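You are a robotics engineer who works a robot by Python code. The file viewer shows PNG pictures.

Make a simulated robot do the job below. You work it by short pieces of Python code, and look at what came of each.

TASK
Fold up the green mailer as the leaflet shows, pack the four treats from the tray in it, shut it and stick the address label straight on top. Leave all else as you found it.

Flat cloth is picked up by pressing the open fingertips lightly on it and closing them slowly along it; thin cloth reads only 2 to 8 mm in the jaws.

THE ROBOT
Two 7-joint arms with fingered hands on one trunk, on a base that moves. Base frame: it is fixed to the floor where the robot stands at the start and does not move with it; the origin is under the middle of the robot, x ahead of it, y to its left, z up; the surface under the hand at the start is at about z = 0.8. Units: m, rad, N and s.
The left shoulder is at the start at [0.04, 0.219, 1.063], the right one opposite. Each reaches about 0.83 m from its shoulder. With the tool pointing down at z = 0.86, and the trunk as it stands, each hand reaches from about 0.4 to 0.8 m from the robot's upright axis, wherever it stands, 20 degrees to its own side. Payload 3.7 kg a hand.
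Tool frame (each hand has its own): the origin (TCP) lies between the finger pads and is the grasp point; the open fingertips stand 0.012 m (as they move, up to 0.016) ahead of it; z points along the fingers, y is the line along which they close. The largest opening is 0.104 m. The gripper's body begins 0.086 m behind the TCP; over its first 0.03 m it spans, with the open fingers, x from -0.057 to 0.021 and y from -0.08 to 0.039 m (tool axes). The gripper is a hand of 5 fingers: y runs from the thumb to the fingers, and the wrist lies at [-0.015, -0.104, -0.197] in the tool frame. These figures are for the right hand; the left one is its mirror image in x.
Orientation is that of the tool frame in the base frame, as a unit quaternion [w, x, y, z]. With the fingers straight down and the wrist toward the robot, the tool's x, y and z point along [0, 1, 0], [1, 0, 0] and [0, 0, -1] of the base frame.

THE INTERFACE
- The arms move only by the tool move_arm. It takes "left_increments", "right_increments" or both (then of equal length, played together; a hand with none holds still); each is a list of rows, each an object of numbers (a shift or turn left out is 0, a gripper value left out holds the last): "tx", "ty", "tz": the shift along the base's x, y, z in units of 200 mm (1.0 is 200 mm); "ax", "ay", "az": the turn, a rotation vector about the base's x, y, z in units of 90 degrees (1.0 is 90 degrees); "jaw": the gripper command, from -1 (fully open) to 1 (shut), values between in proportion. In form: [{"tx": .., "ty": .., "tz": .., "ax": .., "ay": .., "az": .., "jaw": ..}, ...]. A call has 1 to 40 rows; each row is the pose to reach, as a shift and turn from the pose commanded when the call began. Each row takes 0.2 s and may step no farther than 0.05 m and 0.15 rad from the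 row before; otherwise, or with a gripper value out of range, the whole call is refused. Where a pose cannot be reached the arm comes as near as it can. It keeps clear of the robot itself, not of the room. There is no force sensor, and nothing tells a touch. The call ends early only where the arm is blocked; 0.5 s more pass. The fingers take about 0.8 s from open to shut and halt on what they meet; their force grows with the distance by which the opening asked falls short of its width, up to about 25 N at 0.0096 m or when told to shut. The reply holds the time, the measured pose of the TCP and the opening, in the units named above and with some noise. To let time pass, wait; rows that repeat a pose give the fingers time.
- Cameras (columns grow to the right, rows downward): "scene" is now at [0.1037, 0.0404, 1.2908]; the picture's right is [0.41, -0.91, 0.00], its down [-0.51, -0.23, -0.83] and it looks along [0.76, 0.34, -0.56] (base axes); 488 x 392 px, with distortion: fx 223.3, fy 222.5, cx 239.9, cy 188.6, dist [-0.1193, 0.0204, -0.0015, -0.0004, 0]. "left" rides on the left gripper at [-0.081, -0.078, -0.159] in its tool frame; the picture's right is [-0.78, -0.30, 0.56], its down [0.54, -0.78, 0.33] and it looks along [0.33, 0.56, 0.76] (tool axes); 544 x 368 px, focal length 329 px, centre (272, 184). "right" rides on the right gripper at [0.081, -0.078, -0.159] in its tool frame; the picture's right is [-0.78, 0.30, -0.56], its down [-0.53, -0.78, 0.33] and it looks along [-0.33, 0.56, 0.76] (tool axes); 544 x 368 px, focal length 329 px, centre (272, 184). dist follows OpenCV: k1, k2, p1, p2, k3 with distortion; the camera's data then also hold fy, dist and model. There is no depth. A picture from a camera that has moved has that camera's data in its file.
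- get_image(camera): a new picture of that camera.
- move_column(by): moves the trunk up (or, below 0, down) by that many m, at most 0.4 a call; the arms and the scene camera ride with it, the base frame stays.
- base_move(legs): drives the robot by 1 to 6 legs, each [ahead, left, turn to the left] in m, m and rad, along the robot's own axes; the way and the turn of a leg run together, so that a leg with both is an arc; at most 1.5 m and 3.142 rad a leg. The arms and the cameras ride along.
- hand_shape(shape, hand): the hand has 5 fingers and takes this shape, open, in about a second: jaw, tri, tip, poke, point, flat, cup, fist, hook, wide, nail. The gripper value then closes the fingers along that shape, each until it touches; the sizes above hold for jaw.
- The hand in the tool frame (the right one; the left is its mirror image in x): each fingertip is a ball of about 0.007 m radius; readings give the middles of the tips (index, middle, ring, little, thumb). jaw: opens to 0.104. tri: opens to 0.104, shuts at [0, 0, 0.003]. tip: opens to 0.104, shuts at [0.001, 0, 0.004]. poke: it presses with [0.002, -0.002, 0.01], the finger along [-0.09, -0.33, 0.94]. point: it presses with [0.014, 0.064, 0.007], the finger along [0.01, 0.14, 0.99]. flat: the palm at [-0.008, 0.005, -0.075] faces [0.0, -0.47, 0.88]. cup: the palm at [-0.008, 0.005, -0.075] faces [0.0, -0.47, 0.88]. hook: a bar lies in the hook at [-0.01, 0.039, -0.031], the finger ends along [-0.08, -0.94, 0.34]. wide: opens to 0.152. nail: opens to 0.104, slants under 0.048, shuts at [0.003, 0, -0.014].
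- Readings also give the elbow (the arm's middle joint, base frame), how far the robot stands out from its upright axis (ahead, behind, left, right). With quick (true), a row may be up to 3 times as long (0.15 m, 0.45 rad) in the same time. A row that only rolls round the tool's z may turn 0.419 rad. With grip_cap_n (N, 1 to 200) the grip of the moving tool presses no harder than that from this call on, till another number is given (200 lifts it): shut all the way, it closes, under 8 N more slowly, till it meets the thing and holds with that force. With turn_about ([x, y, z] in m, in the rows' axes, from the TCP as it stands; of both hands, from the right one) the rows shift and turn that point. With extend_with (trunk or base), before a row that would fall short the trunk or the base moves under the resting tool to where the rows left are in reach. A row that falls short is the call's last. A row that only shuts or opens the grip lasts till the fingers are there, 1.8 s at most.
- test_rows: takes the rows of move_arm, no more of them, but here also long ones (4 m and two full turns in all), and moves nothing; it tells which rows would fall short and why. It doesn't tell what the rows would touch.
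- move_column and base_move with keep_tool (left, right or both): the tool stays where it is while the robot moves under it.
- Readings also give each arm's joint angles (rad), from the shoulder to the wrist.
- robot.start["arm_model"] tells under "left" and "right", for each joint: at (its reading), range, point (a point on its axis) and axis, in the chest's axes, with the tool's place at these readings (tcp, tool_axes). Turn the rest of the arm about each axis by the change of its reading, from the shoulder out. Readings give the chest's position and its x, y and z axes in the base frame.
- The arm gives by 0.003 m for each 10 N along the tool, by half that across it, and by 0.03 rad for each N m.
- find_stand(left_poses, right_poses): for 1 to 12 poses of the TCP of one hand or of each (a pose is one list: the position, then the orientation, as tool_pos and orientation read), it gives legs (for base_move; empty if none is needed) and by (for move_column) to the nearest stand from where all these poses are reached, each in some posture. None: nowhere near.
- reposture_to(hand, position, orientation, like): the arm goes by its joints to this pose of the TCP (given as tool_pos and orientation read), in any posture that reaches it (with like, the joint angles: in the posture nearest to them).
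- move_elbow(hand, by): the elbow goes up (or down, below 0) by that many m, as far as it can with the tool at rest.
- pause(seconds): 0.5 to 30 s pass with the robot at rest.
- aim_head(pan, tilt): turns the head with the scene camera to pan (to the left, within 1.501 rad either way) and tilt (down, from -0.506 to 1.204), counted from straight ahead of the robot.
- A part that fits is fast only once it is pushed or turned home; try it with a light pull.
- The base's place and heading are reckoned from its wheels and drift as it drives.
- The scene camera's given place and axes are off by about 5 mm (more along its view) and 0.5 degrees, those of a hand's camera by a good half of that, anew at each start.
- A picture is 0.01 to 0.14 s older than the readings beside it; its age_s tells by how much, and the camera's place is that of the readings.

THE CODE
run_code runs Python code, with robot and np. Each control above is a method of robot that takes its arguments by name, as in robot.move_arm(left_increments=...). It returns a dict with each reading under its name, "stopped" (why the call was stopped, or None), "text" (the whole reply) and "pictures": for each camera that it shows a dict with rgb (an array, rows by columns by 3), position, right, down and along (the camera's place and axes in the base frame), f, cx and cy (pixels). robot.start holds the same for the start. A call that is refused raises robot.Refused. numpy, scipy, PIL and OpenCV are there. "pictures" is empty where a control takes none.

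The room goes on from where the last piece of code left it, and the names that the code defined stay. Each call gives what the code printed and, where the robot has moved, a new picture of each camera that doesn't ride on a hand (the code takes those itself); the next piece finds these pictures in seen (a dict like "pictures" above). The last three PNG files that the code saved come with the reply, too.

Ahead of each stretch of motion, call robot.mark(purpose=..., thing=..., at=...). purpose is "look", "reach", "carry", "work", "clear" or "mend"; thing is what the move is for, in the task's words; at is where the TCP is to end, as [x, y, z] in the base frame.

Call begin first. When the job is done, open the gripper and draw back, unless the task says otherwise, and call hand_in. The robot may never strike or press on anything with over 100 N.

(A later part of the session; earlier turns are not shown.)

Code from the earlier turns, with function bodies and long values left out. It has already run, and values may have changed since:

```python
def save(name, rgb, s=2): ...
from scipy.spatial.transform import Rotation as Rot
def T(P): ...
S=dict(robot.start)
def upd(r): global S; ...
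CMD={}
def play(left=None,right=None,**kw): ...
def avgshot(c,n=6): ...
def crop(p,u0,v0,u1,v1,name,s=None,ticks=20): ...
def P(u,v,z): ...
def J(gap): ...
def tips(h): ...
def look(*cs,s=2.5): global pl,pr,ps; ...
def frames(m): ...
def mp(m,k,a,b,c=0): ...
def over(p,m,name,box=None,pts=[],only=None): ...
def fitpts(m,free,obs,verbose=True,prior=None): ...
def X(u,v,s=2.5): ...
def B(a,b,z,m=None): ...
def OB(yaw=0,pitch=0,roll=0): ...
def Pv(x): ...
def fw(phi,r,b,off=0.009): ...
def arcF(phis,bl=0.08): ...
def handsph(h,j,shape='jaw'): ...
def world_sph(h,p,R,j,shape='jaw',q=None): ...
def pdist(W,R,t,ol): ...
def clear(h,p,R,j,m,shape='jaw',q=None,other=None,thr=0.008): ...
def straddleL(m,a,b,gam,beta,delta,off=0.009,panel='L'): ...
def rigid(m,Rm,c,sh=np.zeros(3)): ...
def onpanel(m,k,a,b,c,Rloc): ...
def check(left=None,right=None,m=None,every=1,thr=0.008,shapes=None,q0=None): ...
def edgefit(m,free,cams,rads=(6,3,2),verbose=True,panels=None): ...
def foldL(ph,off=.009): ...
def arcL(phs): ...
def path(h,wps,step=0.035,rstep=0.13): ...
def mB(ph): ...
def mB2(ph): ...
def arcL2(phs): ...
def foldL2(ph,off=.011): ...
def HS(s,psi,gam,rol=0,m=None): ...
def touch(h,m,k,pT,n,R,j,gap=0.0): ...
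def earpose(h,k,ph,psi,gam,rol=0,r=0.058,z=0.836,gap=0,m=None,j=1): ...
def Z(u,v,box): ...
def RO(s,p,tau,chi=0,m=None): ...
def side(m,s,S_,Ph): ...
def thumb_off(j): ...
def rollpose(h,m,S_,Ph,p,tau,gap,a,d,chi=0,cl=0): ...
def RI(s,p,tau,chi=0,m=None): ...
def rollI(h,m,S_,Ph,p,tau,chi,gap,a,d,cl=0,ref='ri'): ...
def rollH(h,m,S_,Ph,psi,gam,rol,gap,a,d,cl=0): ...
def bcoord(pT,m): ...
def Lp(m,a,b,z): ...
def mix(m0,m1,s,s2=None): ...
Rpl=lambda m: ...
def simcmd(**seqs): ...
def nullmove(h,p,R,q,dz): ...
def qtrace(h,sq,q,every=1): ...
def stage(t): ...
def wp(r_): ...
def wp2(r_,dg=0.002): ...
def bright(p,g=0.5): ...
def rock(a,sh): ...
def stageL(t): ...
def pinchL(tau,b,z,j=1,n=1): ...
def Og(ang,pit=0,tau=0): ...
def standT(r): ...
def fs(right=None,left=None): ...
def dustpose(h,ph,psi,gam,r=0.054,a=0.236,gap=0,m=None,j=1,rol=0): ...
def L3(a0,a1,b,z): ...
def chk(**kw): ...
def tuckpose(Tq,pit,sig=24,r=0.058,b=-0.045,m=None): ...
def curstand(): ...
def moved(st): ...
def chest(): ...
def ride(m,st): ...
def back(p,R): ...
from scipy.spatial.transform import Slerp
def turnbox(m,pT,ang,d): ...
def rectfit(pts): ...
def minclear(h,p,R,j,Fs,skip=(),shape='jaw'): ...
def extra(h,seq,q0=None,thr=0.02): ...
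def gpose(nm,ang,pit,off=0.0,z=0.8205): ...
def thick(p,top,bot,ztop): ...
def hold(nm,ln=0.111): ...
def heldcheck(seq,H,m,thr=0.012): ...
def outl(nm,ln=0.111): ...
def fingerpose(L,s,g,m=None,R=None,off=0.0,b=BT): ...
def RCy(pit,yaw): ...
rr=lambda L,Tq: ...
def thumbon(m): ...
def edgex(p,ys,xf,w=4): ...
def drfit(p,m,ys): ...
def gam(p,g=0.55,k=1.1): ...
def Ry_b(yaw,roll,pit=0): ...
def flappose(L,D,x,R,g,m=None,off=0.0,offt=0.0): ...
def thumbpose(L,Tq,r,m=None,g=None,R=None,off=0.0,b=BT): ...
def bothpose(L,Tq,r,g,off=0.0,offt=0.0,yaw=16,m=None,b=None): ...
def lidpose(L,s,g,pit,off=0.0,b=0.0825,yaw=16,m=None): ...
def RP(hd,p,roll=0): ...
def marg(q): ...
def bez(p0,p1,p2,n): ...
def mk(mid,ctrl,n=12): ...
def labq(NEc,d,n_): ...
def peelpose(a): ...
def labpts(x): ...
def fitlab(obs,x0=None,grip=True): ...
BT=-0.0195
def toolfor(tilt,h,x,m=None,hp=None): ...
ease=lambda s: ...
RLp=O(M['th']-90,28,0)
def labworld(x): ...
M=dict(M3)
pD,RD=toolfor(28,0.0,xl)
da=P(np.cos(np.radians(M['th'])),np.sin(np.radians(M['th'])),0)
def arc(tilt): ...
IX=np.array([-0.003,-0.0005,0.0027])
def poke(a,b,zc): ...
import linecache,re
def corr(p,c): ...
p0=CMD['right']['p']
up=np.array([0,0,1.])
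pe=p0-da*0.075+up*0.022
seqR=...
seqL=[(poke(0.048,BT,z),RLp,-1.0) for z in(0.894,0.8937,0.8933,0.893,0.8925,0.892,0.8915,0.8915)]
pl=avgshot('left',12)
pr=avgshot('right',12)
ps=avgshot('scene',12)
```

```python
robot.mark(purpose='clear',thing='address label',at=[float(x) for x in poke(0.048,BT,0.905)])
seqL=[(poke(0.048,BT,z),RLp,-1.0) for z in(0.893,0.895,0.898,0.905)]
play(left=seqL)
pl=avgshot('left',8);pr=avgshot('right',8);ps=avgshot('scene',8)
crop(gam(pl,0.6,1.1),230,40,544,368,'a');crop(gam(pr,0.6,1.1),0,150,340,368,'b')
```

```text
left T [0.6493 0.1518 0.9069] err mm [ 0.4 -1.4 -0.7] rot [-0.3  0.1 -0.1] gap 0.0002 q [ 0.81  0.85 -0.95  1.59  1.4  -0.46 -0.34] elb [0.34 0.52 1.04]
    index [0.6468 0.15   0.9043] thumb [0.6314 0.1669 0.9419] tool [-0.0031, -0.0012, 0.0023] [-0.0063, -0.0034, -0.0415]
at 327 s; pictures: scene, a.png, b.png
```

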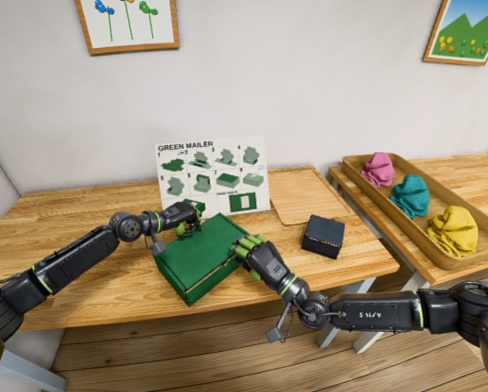

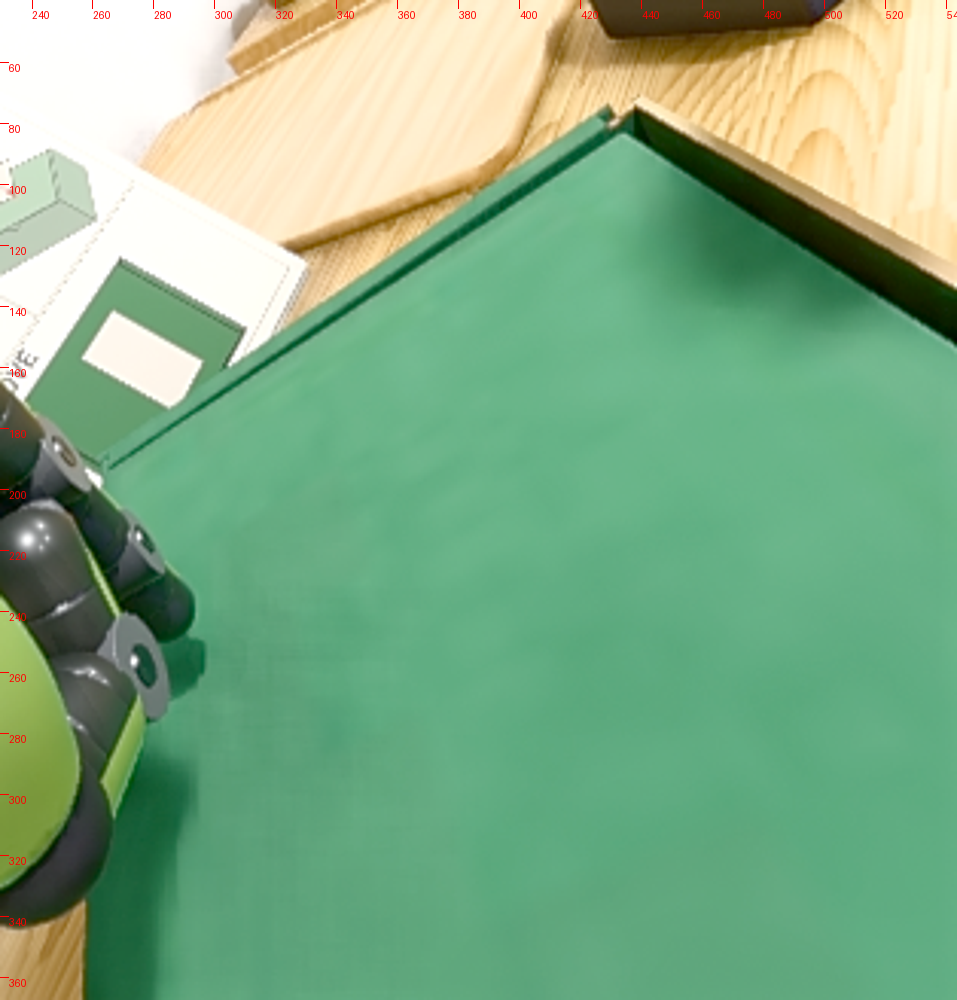

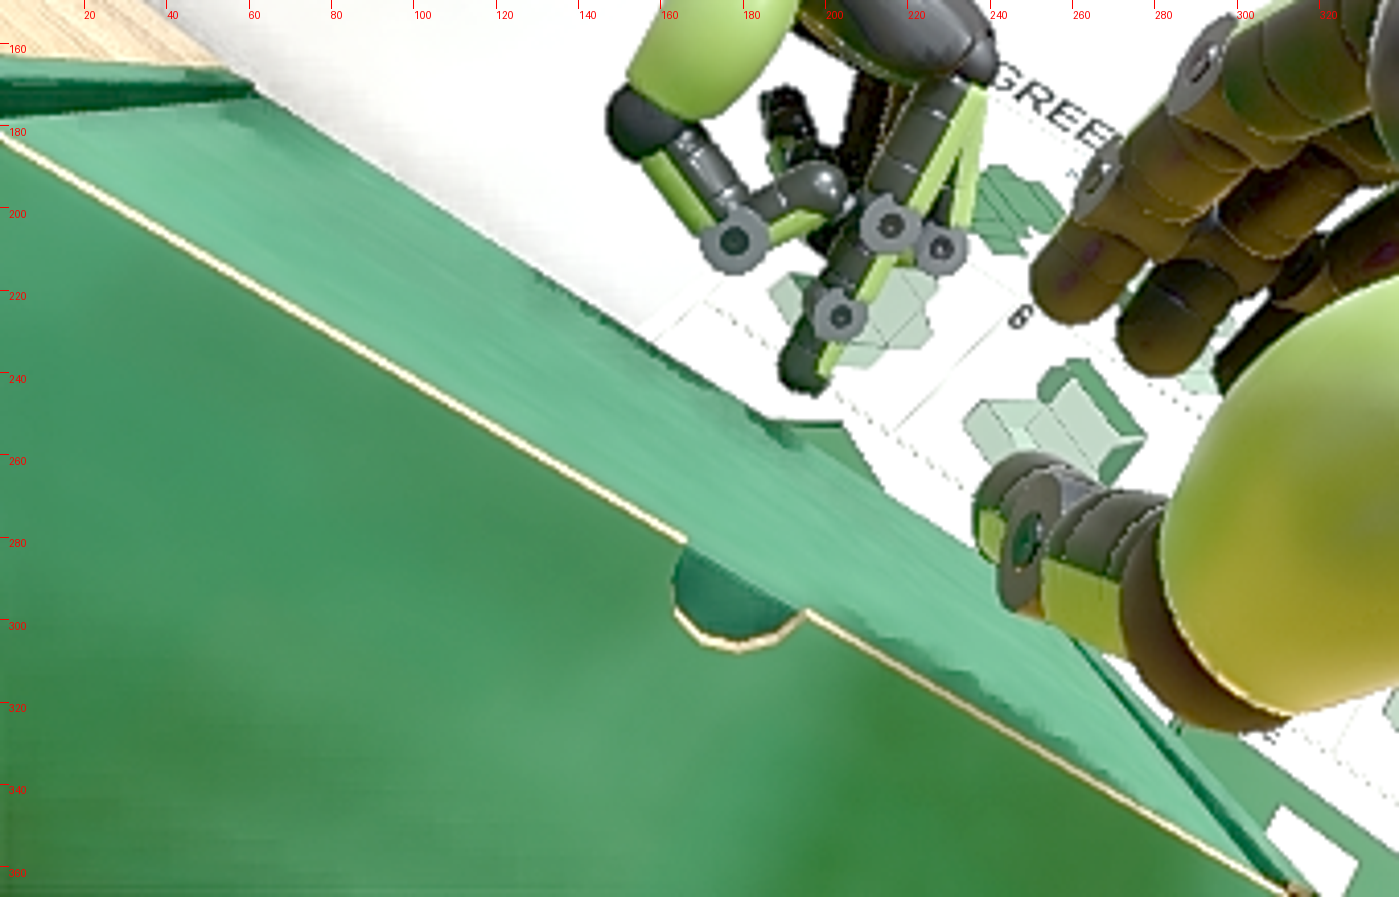

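```python
robot.mark(purpose='look',thing='address label',at=[float(x) for x in CMD['left']['p']])
V=[]
for i,(pn,tl) in enumerate([(0.8,0.9),(0.0,1.15),(-0.8,0.9)]):
    r=upd(robot.aim_head(pan=pn,tilt=tl));p=avgshot('scene',4);V.append(p);save('v%d'%i,p['rgb'],2.5)
```

```text
at 332 s; pictures: scene, v0.png, v1.png, v2.png
```

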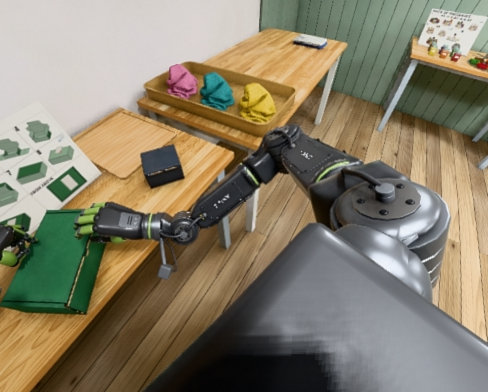

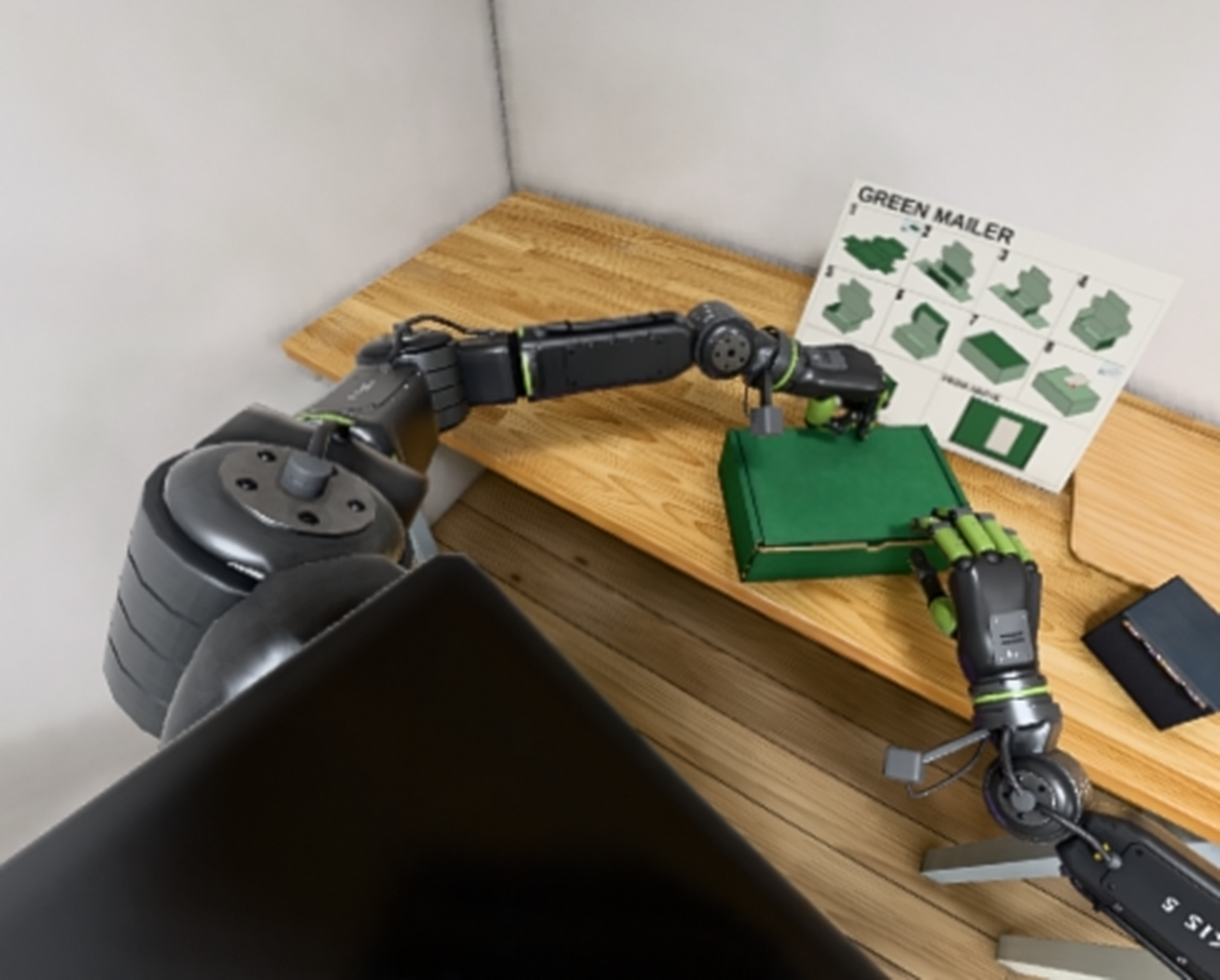

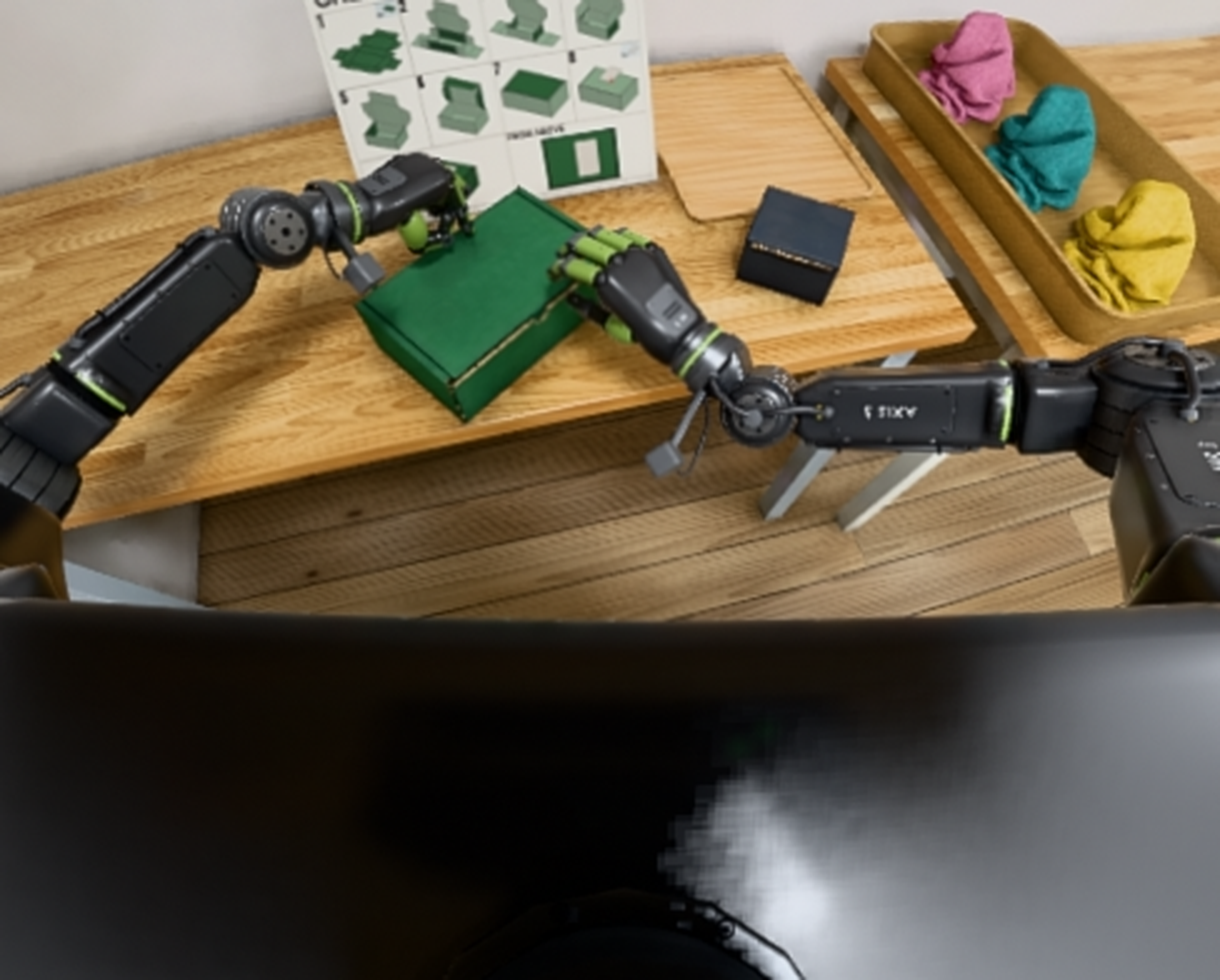

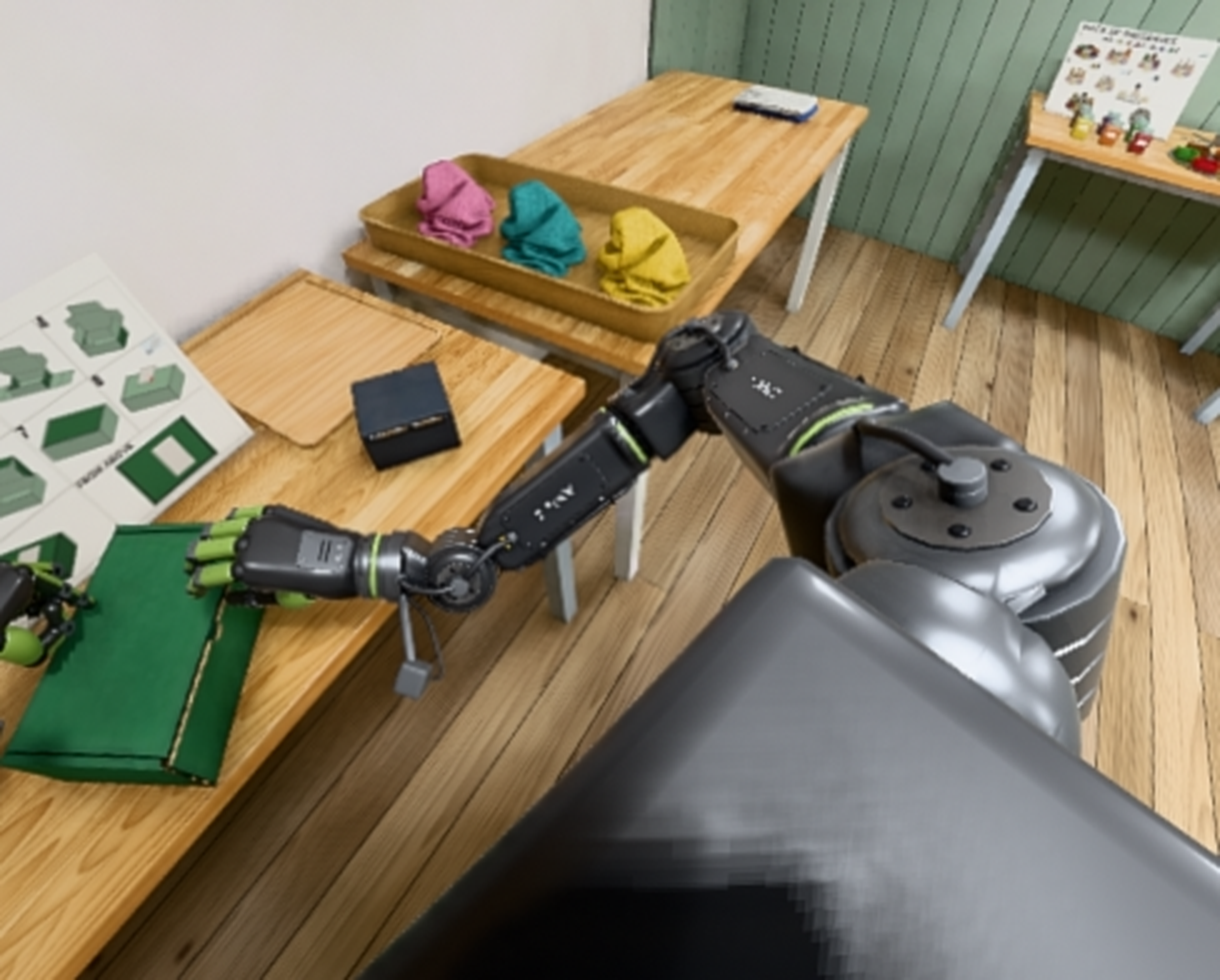

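```python
ks=sorted([k for k in linecache.cache if re.fullmatch(r'code\d+',k)],key=lambda k:int(k[4:]));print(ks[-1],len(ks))
tot=0
for k in ks:
    n=int(k[4:]);src=''.join(linecache.cache[k][2])
    if 165<=n<=218 and ('play(' in src or 'robot.base_move' in src or 'hand_shape' in src):print('#',k);print(src[:1100]);tot+=len(src)
```

```text
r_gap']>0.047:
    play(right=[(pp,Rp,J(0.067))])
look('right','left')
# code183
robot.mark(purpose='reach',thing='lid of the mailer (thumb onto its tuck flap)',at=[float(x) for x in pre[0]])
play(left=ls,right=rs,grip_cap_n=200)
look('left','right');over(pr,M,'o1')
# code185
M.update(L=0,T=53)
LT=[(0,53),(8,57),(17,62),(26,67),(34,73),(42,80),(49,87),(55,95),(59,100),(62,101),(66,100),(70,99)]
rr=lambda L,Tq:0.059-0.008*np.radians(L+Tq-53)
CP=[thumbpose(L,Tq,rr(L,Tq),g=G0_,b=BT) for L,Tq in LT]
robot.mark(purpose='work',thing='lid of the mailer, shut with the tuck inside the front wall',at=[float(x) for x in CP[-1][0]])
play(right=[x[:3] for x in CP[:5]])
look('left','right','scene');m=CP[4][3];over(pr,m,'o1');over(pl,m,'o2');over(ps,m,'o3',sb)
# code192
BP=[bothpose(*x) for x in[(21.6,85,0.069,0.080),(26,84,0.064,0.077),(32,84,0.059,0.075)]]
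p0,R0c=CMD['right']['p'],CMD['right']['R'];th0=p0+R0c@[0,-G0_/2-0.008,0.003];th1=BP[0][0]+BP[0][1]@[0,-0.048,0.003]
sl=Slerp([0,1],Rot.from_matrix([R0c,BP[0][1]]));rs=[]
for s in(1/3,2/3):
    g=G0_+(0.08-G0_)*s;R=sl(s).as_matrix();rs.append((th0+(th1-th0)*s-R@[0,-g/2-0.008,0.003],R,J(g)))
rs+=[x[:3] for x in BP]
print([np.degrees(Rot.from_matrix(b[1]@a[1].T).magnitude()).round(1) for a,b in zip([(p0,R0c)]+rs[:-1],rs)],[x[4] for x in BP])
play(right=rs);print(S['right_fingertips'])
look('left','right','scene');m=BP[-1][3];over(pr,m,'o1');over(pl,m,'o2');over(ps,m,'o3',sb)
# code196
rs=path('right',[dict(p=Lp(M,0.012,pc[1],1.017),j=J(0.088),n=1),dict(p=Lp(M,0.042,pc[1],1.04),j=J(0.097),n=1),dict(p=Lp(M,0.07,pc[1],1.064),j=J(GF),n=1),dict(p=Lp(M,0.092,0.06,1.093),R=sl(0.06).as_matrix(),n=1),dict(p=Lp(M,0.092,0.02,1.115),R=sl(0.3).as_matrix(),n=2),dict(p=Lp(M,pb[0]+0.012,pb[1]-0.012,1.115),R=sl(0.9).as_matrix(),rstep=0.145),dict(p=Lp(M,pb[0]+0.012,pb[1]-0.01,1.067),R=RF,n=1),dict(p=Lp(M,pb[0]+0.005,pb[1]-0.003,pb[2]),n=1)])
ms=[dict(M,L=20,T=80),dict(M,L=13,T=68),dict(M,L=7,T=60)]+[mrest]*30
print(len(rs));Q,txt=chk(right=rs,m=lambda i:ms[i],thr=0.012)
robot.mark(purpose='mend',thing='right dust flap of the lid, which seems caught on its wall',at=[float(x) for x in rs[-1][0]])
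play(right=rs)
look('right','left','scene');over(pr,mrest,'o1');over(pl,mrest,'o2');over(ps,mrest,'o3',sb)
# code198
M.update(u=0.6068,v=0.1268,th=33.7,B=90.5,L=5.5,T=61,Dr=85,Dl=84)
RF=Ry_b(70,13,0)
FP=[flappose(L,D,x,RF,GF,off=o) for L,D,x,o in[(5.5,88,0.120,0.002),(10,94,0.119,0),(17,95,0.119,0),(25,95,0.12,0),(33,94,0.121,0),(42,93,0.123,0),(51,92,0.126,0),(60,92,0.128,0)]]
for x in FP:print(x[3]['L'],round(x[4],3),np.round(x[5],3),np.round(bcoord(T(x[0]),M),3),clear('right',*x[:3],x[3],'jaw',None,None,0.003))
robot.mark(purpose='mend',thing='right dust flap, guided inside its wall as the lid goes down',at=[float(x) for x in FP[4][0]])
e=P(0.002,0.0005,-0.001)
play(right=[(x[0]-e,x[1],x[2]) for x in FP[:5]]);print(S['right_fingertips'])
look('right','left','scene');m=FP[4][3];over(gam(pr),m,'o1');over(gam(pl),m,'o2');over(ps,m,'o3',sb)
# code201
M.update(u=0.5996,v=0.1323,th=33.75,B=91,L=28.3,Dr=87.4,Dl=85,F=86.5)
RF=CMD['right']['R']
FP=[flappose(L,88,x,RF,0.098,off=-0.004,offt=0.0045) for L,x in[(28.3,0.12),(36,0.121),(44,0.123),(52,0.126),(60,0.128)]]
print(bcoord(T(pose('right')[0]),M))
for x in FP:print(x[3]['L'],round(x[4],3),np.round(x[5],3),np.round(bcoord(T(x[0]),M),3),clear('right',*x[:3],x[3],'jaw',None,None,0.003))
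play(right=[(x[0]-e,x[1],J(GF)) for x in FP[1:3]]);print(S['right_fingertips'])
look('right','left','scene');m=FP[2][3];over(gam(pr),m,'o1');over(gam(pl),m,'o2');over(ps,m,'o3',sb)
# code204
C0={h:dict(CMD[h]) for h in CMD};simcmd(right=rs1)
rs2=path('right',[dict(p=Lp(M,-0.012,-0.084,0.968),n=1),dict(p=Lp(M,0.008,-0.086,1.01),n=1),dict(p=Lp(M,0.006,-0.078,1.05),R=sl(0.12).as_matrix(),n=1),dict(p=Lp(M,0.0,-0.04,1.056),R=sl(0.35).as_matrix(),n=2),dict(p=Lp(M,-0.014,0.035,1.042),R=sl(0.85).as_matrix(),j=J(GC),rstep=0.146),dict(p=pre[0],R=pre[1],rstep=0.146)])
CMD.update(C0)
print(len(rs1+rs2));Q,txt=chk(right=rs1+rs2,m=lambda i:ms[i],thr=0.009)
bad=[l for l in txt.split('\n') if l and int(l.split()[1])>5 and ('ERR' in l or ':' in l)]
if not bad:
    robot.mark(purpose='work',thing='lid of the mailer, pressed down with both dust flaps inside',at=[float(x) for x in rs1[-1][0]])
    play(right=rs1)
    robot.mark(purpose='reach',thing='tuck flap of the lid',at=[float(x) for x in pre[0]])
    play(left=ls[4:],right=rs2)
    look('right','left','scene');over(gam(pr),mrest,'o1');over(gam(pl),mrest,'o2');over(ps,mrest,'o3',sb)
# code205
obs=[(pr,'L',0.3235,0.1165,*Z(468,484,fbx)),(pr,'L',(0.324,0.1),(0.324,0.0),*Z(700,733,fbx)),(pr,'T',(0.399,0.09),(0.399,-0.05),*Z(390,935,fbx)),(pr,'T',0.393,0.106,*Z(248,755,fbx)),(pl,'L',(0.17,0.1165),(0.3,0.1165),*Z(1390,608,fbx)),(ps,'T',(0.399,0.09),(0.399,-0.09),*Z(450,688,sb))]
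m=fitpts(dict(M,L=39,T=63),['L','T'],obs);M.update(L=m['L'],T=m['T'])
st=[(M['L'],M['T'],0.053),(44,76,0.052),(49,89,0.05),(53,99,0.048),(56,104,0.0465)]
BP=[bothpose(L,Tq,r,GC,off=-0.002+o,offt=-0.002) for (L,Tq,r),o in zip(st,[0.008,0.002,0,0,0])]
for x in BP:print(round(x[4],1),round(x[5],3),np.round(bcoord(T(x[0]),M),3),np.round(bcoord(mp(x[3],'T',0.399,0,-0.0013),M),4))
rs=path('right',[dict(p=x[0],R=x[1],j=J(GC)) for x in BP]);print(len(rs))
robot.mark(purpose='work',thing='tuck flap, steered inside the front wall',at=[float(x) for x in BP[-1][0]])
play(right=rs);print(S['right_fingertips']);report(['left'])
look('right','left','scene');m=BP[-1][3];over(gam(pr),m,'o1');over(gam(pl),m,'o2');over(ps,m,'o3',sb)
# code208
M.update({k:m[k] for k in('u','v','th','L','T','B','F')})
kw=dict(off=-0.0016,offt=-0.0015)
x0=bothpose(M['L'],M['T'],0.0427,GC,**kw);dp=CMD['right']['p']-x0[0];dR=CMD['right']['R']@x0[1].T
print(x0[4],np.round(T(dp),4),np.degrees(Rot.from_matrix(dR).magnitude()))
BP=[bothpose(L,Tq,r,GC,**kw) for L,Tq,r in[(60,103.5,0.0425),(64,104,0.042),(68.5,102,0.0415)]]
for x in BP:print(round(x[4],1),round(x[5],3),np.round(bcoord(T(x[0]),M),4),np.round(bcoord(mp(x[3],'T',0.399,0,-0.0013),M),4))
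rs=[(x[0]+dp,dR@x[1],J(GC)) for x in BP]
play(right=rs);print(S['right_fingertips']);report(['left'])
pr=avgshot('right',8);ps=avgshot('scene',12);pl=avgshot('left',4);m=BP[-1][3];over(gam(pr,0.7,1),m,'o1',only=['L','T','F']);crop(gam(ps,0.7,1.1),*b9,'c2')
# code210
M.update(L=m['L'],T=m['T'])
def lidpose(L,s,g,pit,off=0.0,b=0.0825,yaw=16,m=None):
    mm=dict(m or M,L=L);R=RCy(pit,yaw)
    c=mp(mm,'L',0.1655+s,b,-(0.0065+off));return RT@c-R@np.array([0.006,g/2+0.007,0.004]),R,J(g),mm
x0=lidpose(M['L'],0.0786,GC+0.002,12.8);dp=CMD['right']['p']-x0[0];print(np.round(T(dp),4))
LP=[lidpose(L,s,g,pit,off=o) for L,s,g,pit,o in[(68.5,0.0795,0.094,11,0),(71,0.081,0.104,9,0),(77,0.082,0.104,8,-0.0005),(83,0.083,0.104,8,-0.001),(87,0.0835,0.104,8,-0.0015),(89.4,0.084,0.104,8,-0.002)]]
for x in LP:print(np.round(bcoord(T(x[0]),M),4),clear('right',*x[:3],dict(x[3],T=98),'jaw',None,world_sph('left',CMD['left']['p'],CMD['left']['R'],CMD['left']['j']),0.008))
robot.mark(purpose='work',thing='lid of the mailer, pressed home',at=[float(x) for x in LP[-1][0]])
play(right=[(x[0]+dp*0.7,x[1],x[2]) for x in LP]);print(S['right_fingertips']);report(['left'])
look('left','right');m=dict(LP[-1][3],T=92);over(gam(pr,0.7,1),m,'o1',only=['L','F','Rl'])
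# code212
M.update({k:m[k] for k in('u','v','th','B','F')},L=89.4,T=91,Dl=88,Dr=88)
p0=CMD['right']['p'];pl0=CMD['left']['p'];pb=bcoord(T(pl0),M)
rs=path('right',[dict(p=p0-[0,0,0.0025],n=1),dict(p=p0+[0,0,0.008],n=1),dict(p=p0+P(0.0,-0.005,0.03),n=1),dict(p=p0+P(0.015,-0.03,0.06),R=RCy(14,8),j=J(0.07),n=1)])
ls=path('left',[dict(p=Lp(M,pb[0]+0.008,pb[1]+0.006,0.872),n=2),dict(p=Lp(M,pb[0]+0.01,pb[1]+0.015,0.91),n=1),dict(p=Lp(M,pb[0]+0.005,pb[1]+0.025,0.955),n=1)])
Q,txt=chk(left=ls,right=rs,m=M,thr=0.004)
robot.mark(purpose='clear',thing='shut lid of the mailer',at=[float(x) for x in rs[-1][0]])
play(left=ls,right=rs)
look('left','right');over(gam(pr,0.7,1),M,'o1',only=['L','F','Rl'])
at 332 s; pictures: none, as the robot has not moved
```

```python
robot.mark(purpose='mend',thing='address label, which vanished at the lid; look inside the mailer',at=[float(x) for x in Lp(M,-0.085,0,0.884)])
r=upd(robot.aim_head(pan=0.25,tilt=0.72))
pl=avgshot('left',8);pr=avgshot('right',8);ps=avgshot('scene',8)
bn=(140,260,220,320);crop(gam(pr,0.6,1.1),*bn,'a',ticks=10);bl2=(400,50,544,170);crop(gam(pl,0.6,1.1),*bl2,'b')
over(gam(pr,0.7,1),M,'c',only=['L','F','Sl','Sr'])
print(np.round(bcoord(T(pr['position']),M),3),np.round(bcoord(T(ps['position']),M),3),np.round(bcoord(T(pl['position']),M),3))
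```

```text
[-0.295  0.057  0.929] [-0.377  0.249  1.395] [-0.03   0.126  1.007]
at 334 s; pictures: scene, a.png, b.png, c.png
```

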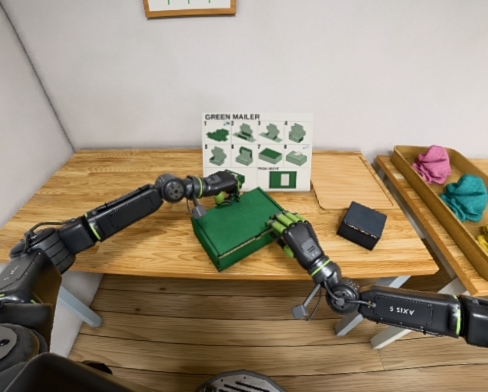

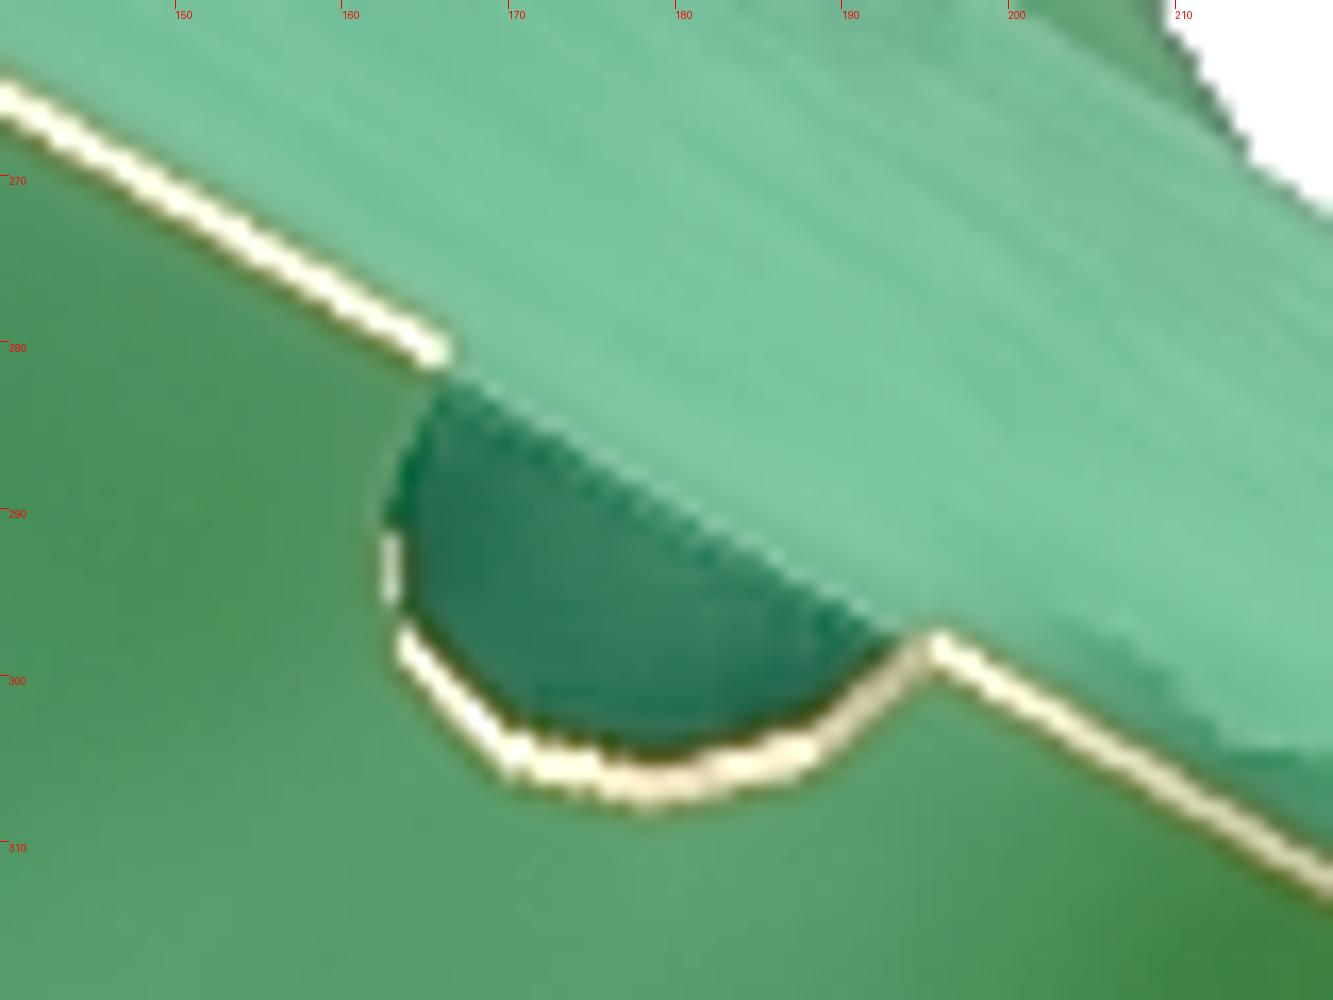

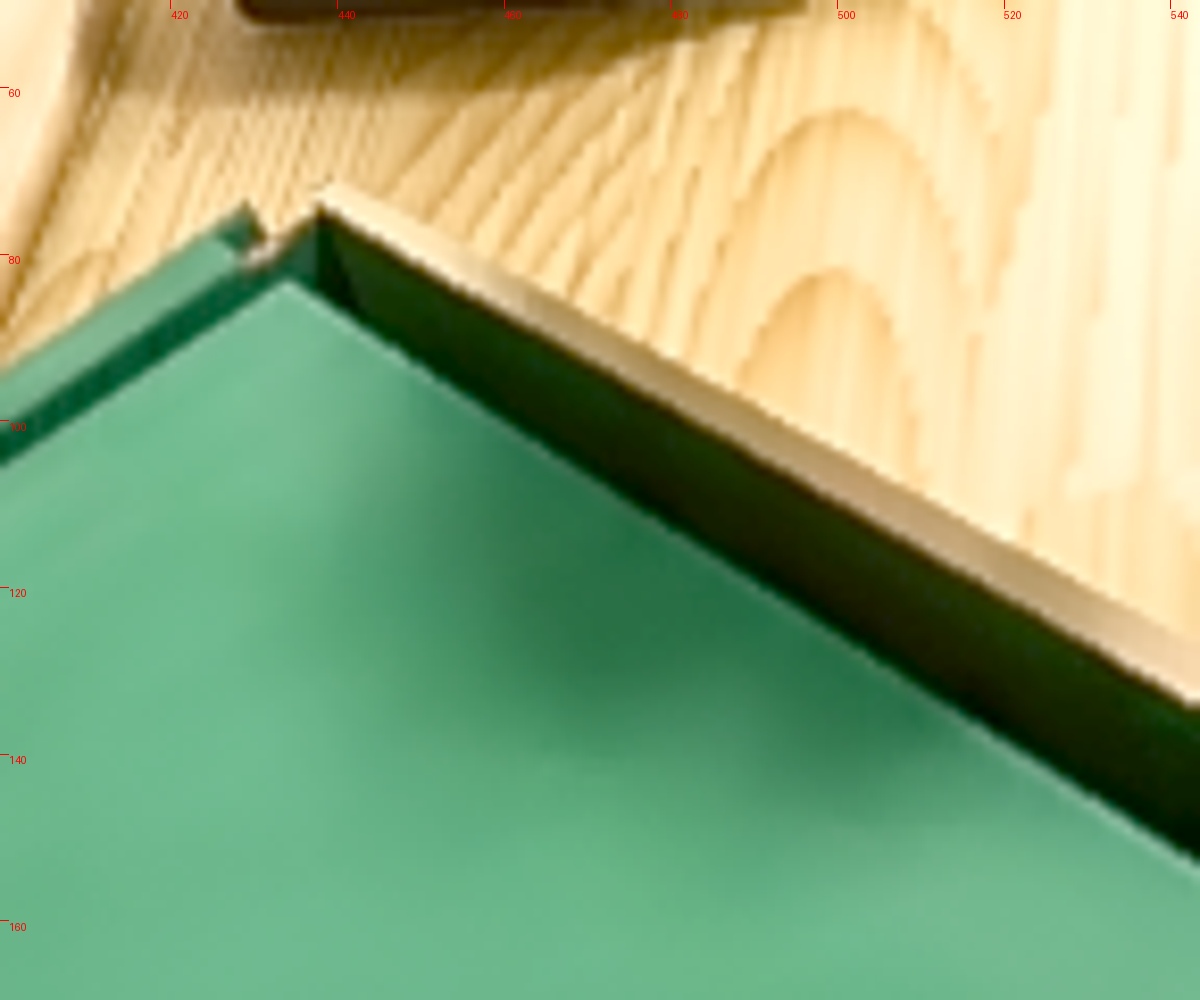

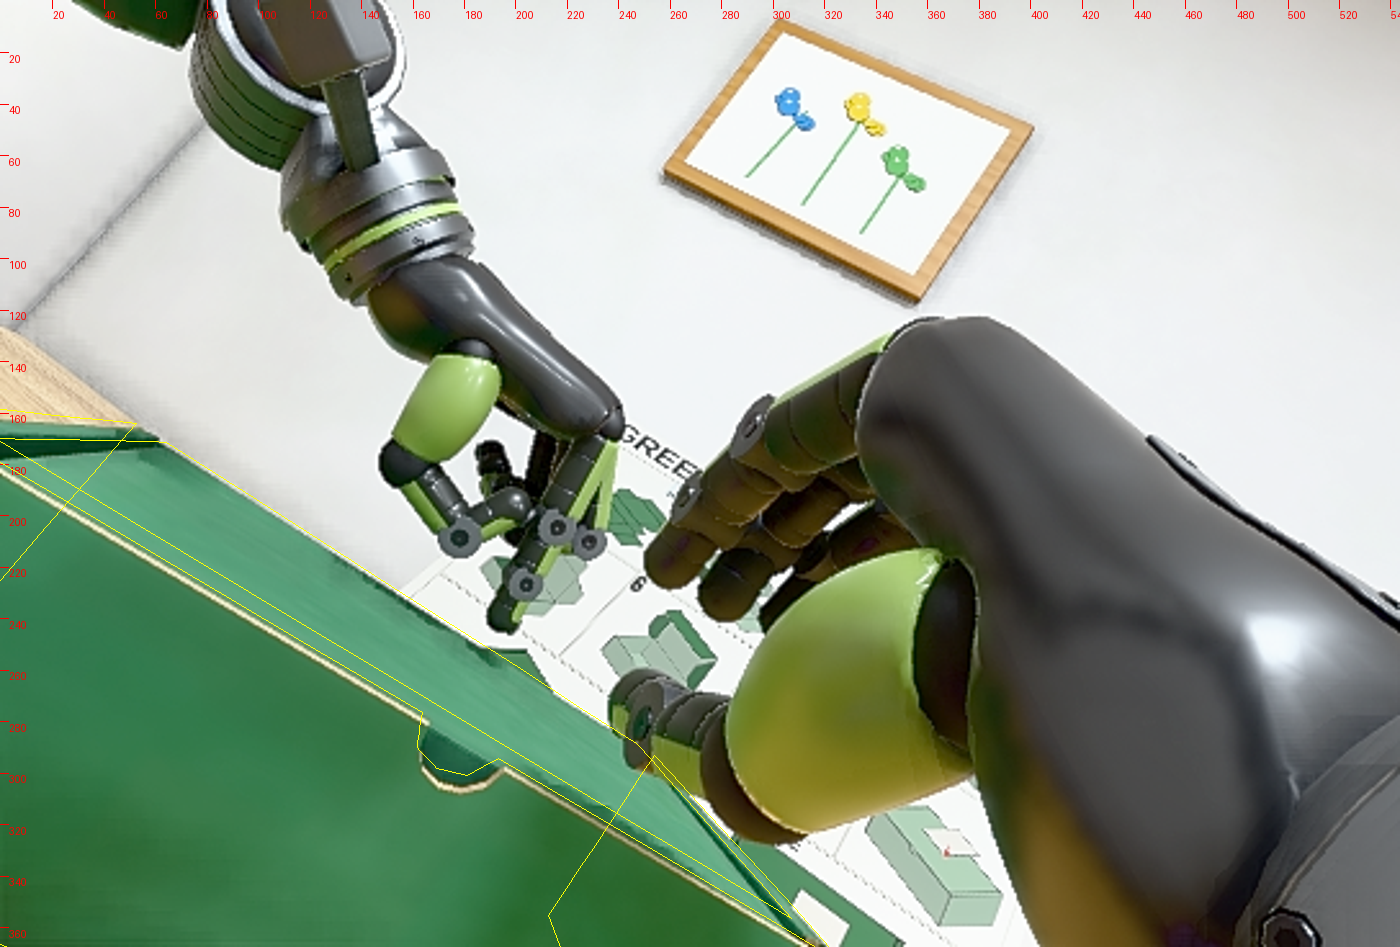

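```python
fb=(0,0,544,368)
ob=[(pr,'F',-0.1643,0.011,*Z(443,355,bn)),(pr,'F',-0.1643,-0.011,*Z(935,645,bn)),(pr,'F',(-0.1643,-0.1),(-0.1643,0.1),*Z(0,467,fb)),(pr,'F',(-0.1643,-0.1),(-0.1643,0.1),*Z(805,940,fb)),
(pr,'L',(0.3235,-0.1),(0.3235,0.1),*Z(680,512,bn)),(pr,'L',(0.1645,-0.1),(0.1645,0.1),*Z(160,443,fb)),(pr,'L',(0.1645,-0.1),(0.1645,0.1),*Z(555,695,fb)),(pr,'L',(0.2,0.1165),(0.3,0.1165),*Z(0,460,fb)),(pr,'Sl',0.083,0.213,*Z(135,427,fb)),
(pl,'F',-0.1643,-0.1255,*Z(326,195,bl2)),(pl,'F',(-0.1643,-0.1),(-0.1643,0.1),*Z(1198,678,bl2)),(pl,'L',0.3235,-0.1165,*Z(287,280,bl2)),(pl,'L',(0.3235,-0.1),(0.3235,0.1),*Z(1198,865,bl2)),(pl,'Sr',-0.083,-0.213,*Z(245,203,bl2))]
m=fitpts(dict(M,L=91),['u','v','z','F','L'],ob)
for nm,x in[('wall top',mp(m,'F',-0.1643,0)),('lid edge',mp(m,'L',0.3235,0)),('hinge',mp(m,'L',0.1645,0))]:print(nm,np.round(bcoord(x,m),4),np.round(x,4))
over(gam(pr,0.7,1),m,'c',only=['L','F','Sl','Sr']);over(gam(pl,0.7,1),m,'b',only=['L','F','Sl','Sr'])
```

```text
{'u': 0.5961, 'v': 0.1369, 'z': 0.8009, 'F': 86.4968, 'L': 90.5802} [-1.4 -0.5 -1.1 -0.3  1.   1.9 -0.2  0.   0.1  0.2  0.8  0.9 -1.9 -2.2  0.2 -1.3 -0.  -1.2  1.6 -2.5]
wall top [-0.0861 -0.      0.8841] [0.5254 0.0877 0.8841]
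lid edge [-0.0779 -0.      0.8821] [0.5321 0.0924 0.8821]
hinge [0.0811 0.     0.8855] [0.6626 0.1832 0.8855]
at 334 s; pictures: c.png, b.png
```

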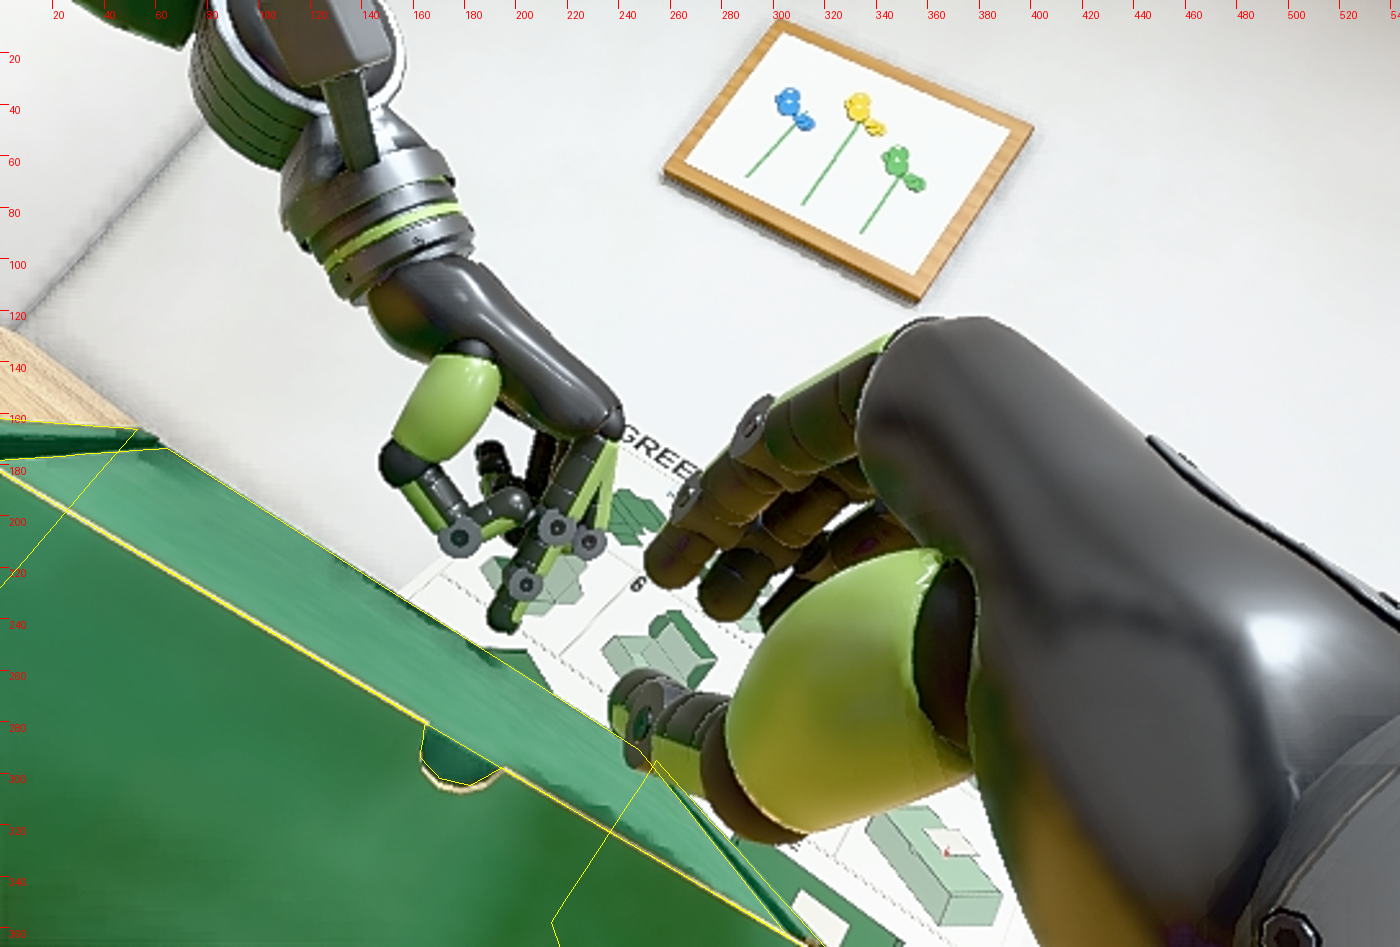

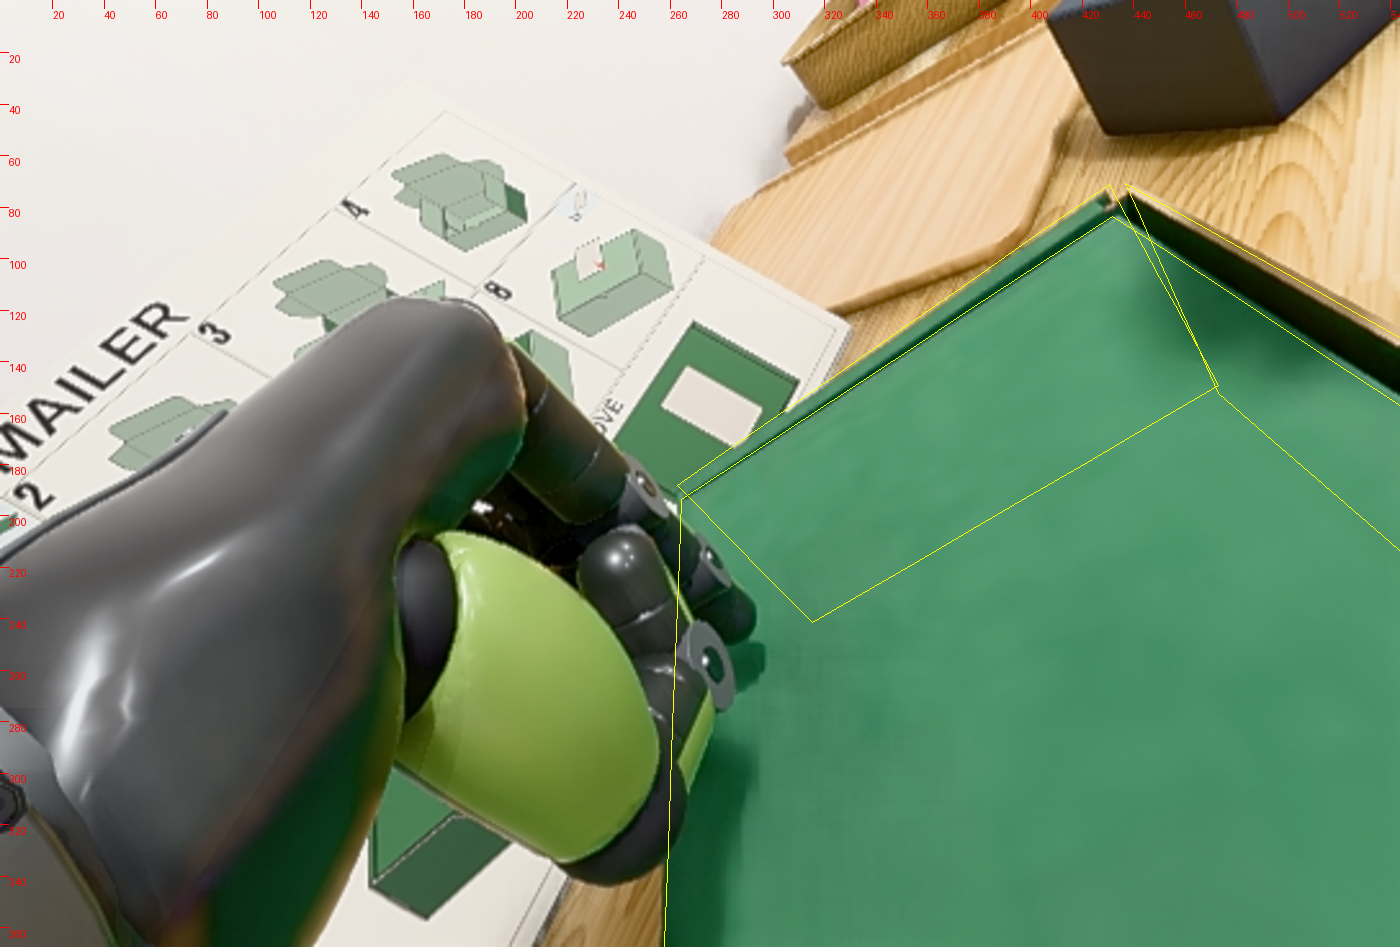

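```python
M=dict(m)
da=P(np.cos(np.radians(M['th'])),np.sin(np.radians(M['th'])),0);db=np.cross([0,0,1],da)
RLb=Rot.from_rotvec(db*np.radians(20)).as_matrix()@RLp
def pokeR(a,b,zc,R):return Lp(M,a,b,zc)-R@IX
GO=0.06;RO=RP(M['th'],30)
def thb(a,b,z,R=None,g=None):
    R=RO if R is None else R;g=GO if g is None else g
    return (Lp(M,a,b,z)-R@np.array([0,-g/2-0.008,0.003]),R,J(g))
sl=Slerp([0,1],Rot.from_matrix([RLp,RLb]))
seqL=[(pokeR(a,b,z,sl(s).as_matrix()),sl(s).as_matrix(),-1.0) for a,b,z,s in[(0.068,-0.012,0.907,0.33),(0.09,-0.004,0.902,0.66),(0.096,0,0.888,1),(0.093,0,0.877,1),(0.0905,0,0.876,1)]]
sl=Slerp([0,1],Rot.from_matrix([RD,RO]))
seqR=[thb(-0.116,-0.01,0.905,sl(.33).as_matrix(),0.035),thb(-0.11,-0.003,0.893,sl(.66).as_matrix(),0.05),thb(-0.102,0.0005,0.886),thb(-0.094,0.0005,0.8835),thb(-0.0885,0.0005,0.883)]
check(left=[(p,R,J(0)) for p,R,j in seqL],right=seqR,m=M,thr=0.004)
robot.mark(purpose='mend',thing='lid of the mailer, to look for the address label inside',at=[float(x) for x in seqR[-1][0]])
play(left=seqL,right=seqR,grip_cap_n=200)
print(np.round(bcoord(tips('left')[0],M),4),np.round(bcoord(tips('right')[4],M),4));look('scene','right','left')
```

```text
r 3 [0.532 0.093 0.918]   F:th 2
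l 4 [0.673 0.191 0.877]  [ 0.77  0.76 -0.8   1.2   2.02 -0.72 -0.8 ] B:th 3,th_ 4
r 4 [0.537 0.096 0.917]  [ 1.03  0.51 -1.76  1.73 -1.23 -0.7   2.29] F:th -1 | L:th 2 | T:th 2
left T [0.672  0.192  0.8763] err mm [-0.9  0.6 -1.1] rot [-0.1  0.1 -0.1] gap 0.0002 q [ 0.76  0.74 -0.76  1.21  1.98 -0.73 -0.78] elb [0.34 0.49 1.01]
    index [0.6689 0.1898 0.8749] thumb [0.6642 0.214  0.9113] tool [-0.0031, -0.0012, 0.0023] [-0.0063, -0.0034, -0.0415]
right T [0.536  0.0964 0.9168] err mm [-0.6  0.2 -0.6] rot [0.1 0.1 0.1] gap 0.0592 q [ 1.05  0.51 -1.78  1.74 -1.23 -0.71  2.31] elb [ 0.23 -0.29  1.03]
    index [0.5508 0.1138 0.9476] thumb [0.5225 0.087  0.882 ] tool [0.0059, 0.0377, 0.0037] [0.0, -0.0384, 0.0032]
[0.09   0.0018 0.8749] [-0.0889  0.0011  0.882 ]
at 335 s; pictures: scene, scene.png, right.png, left.png
```

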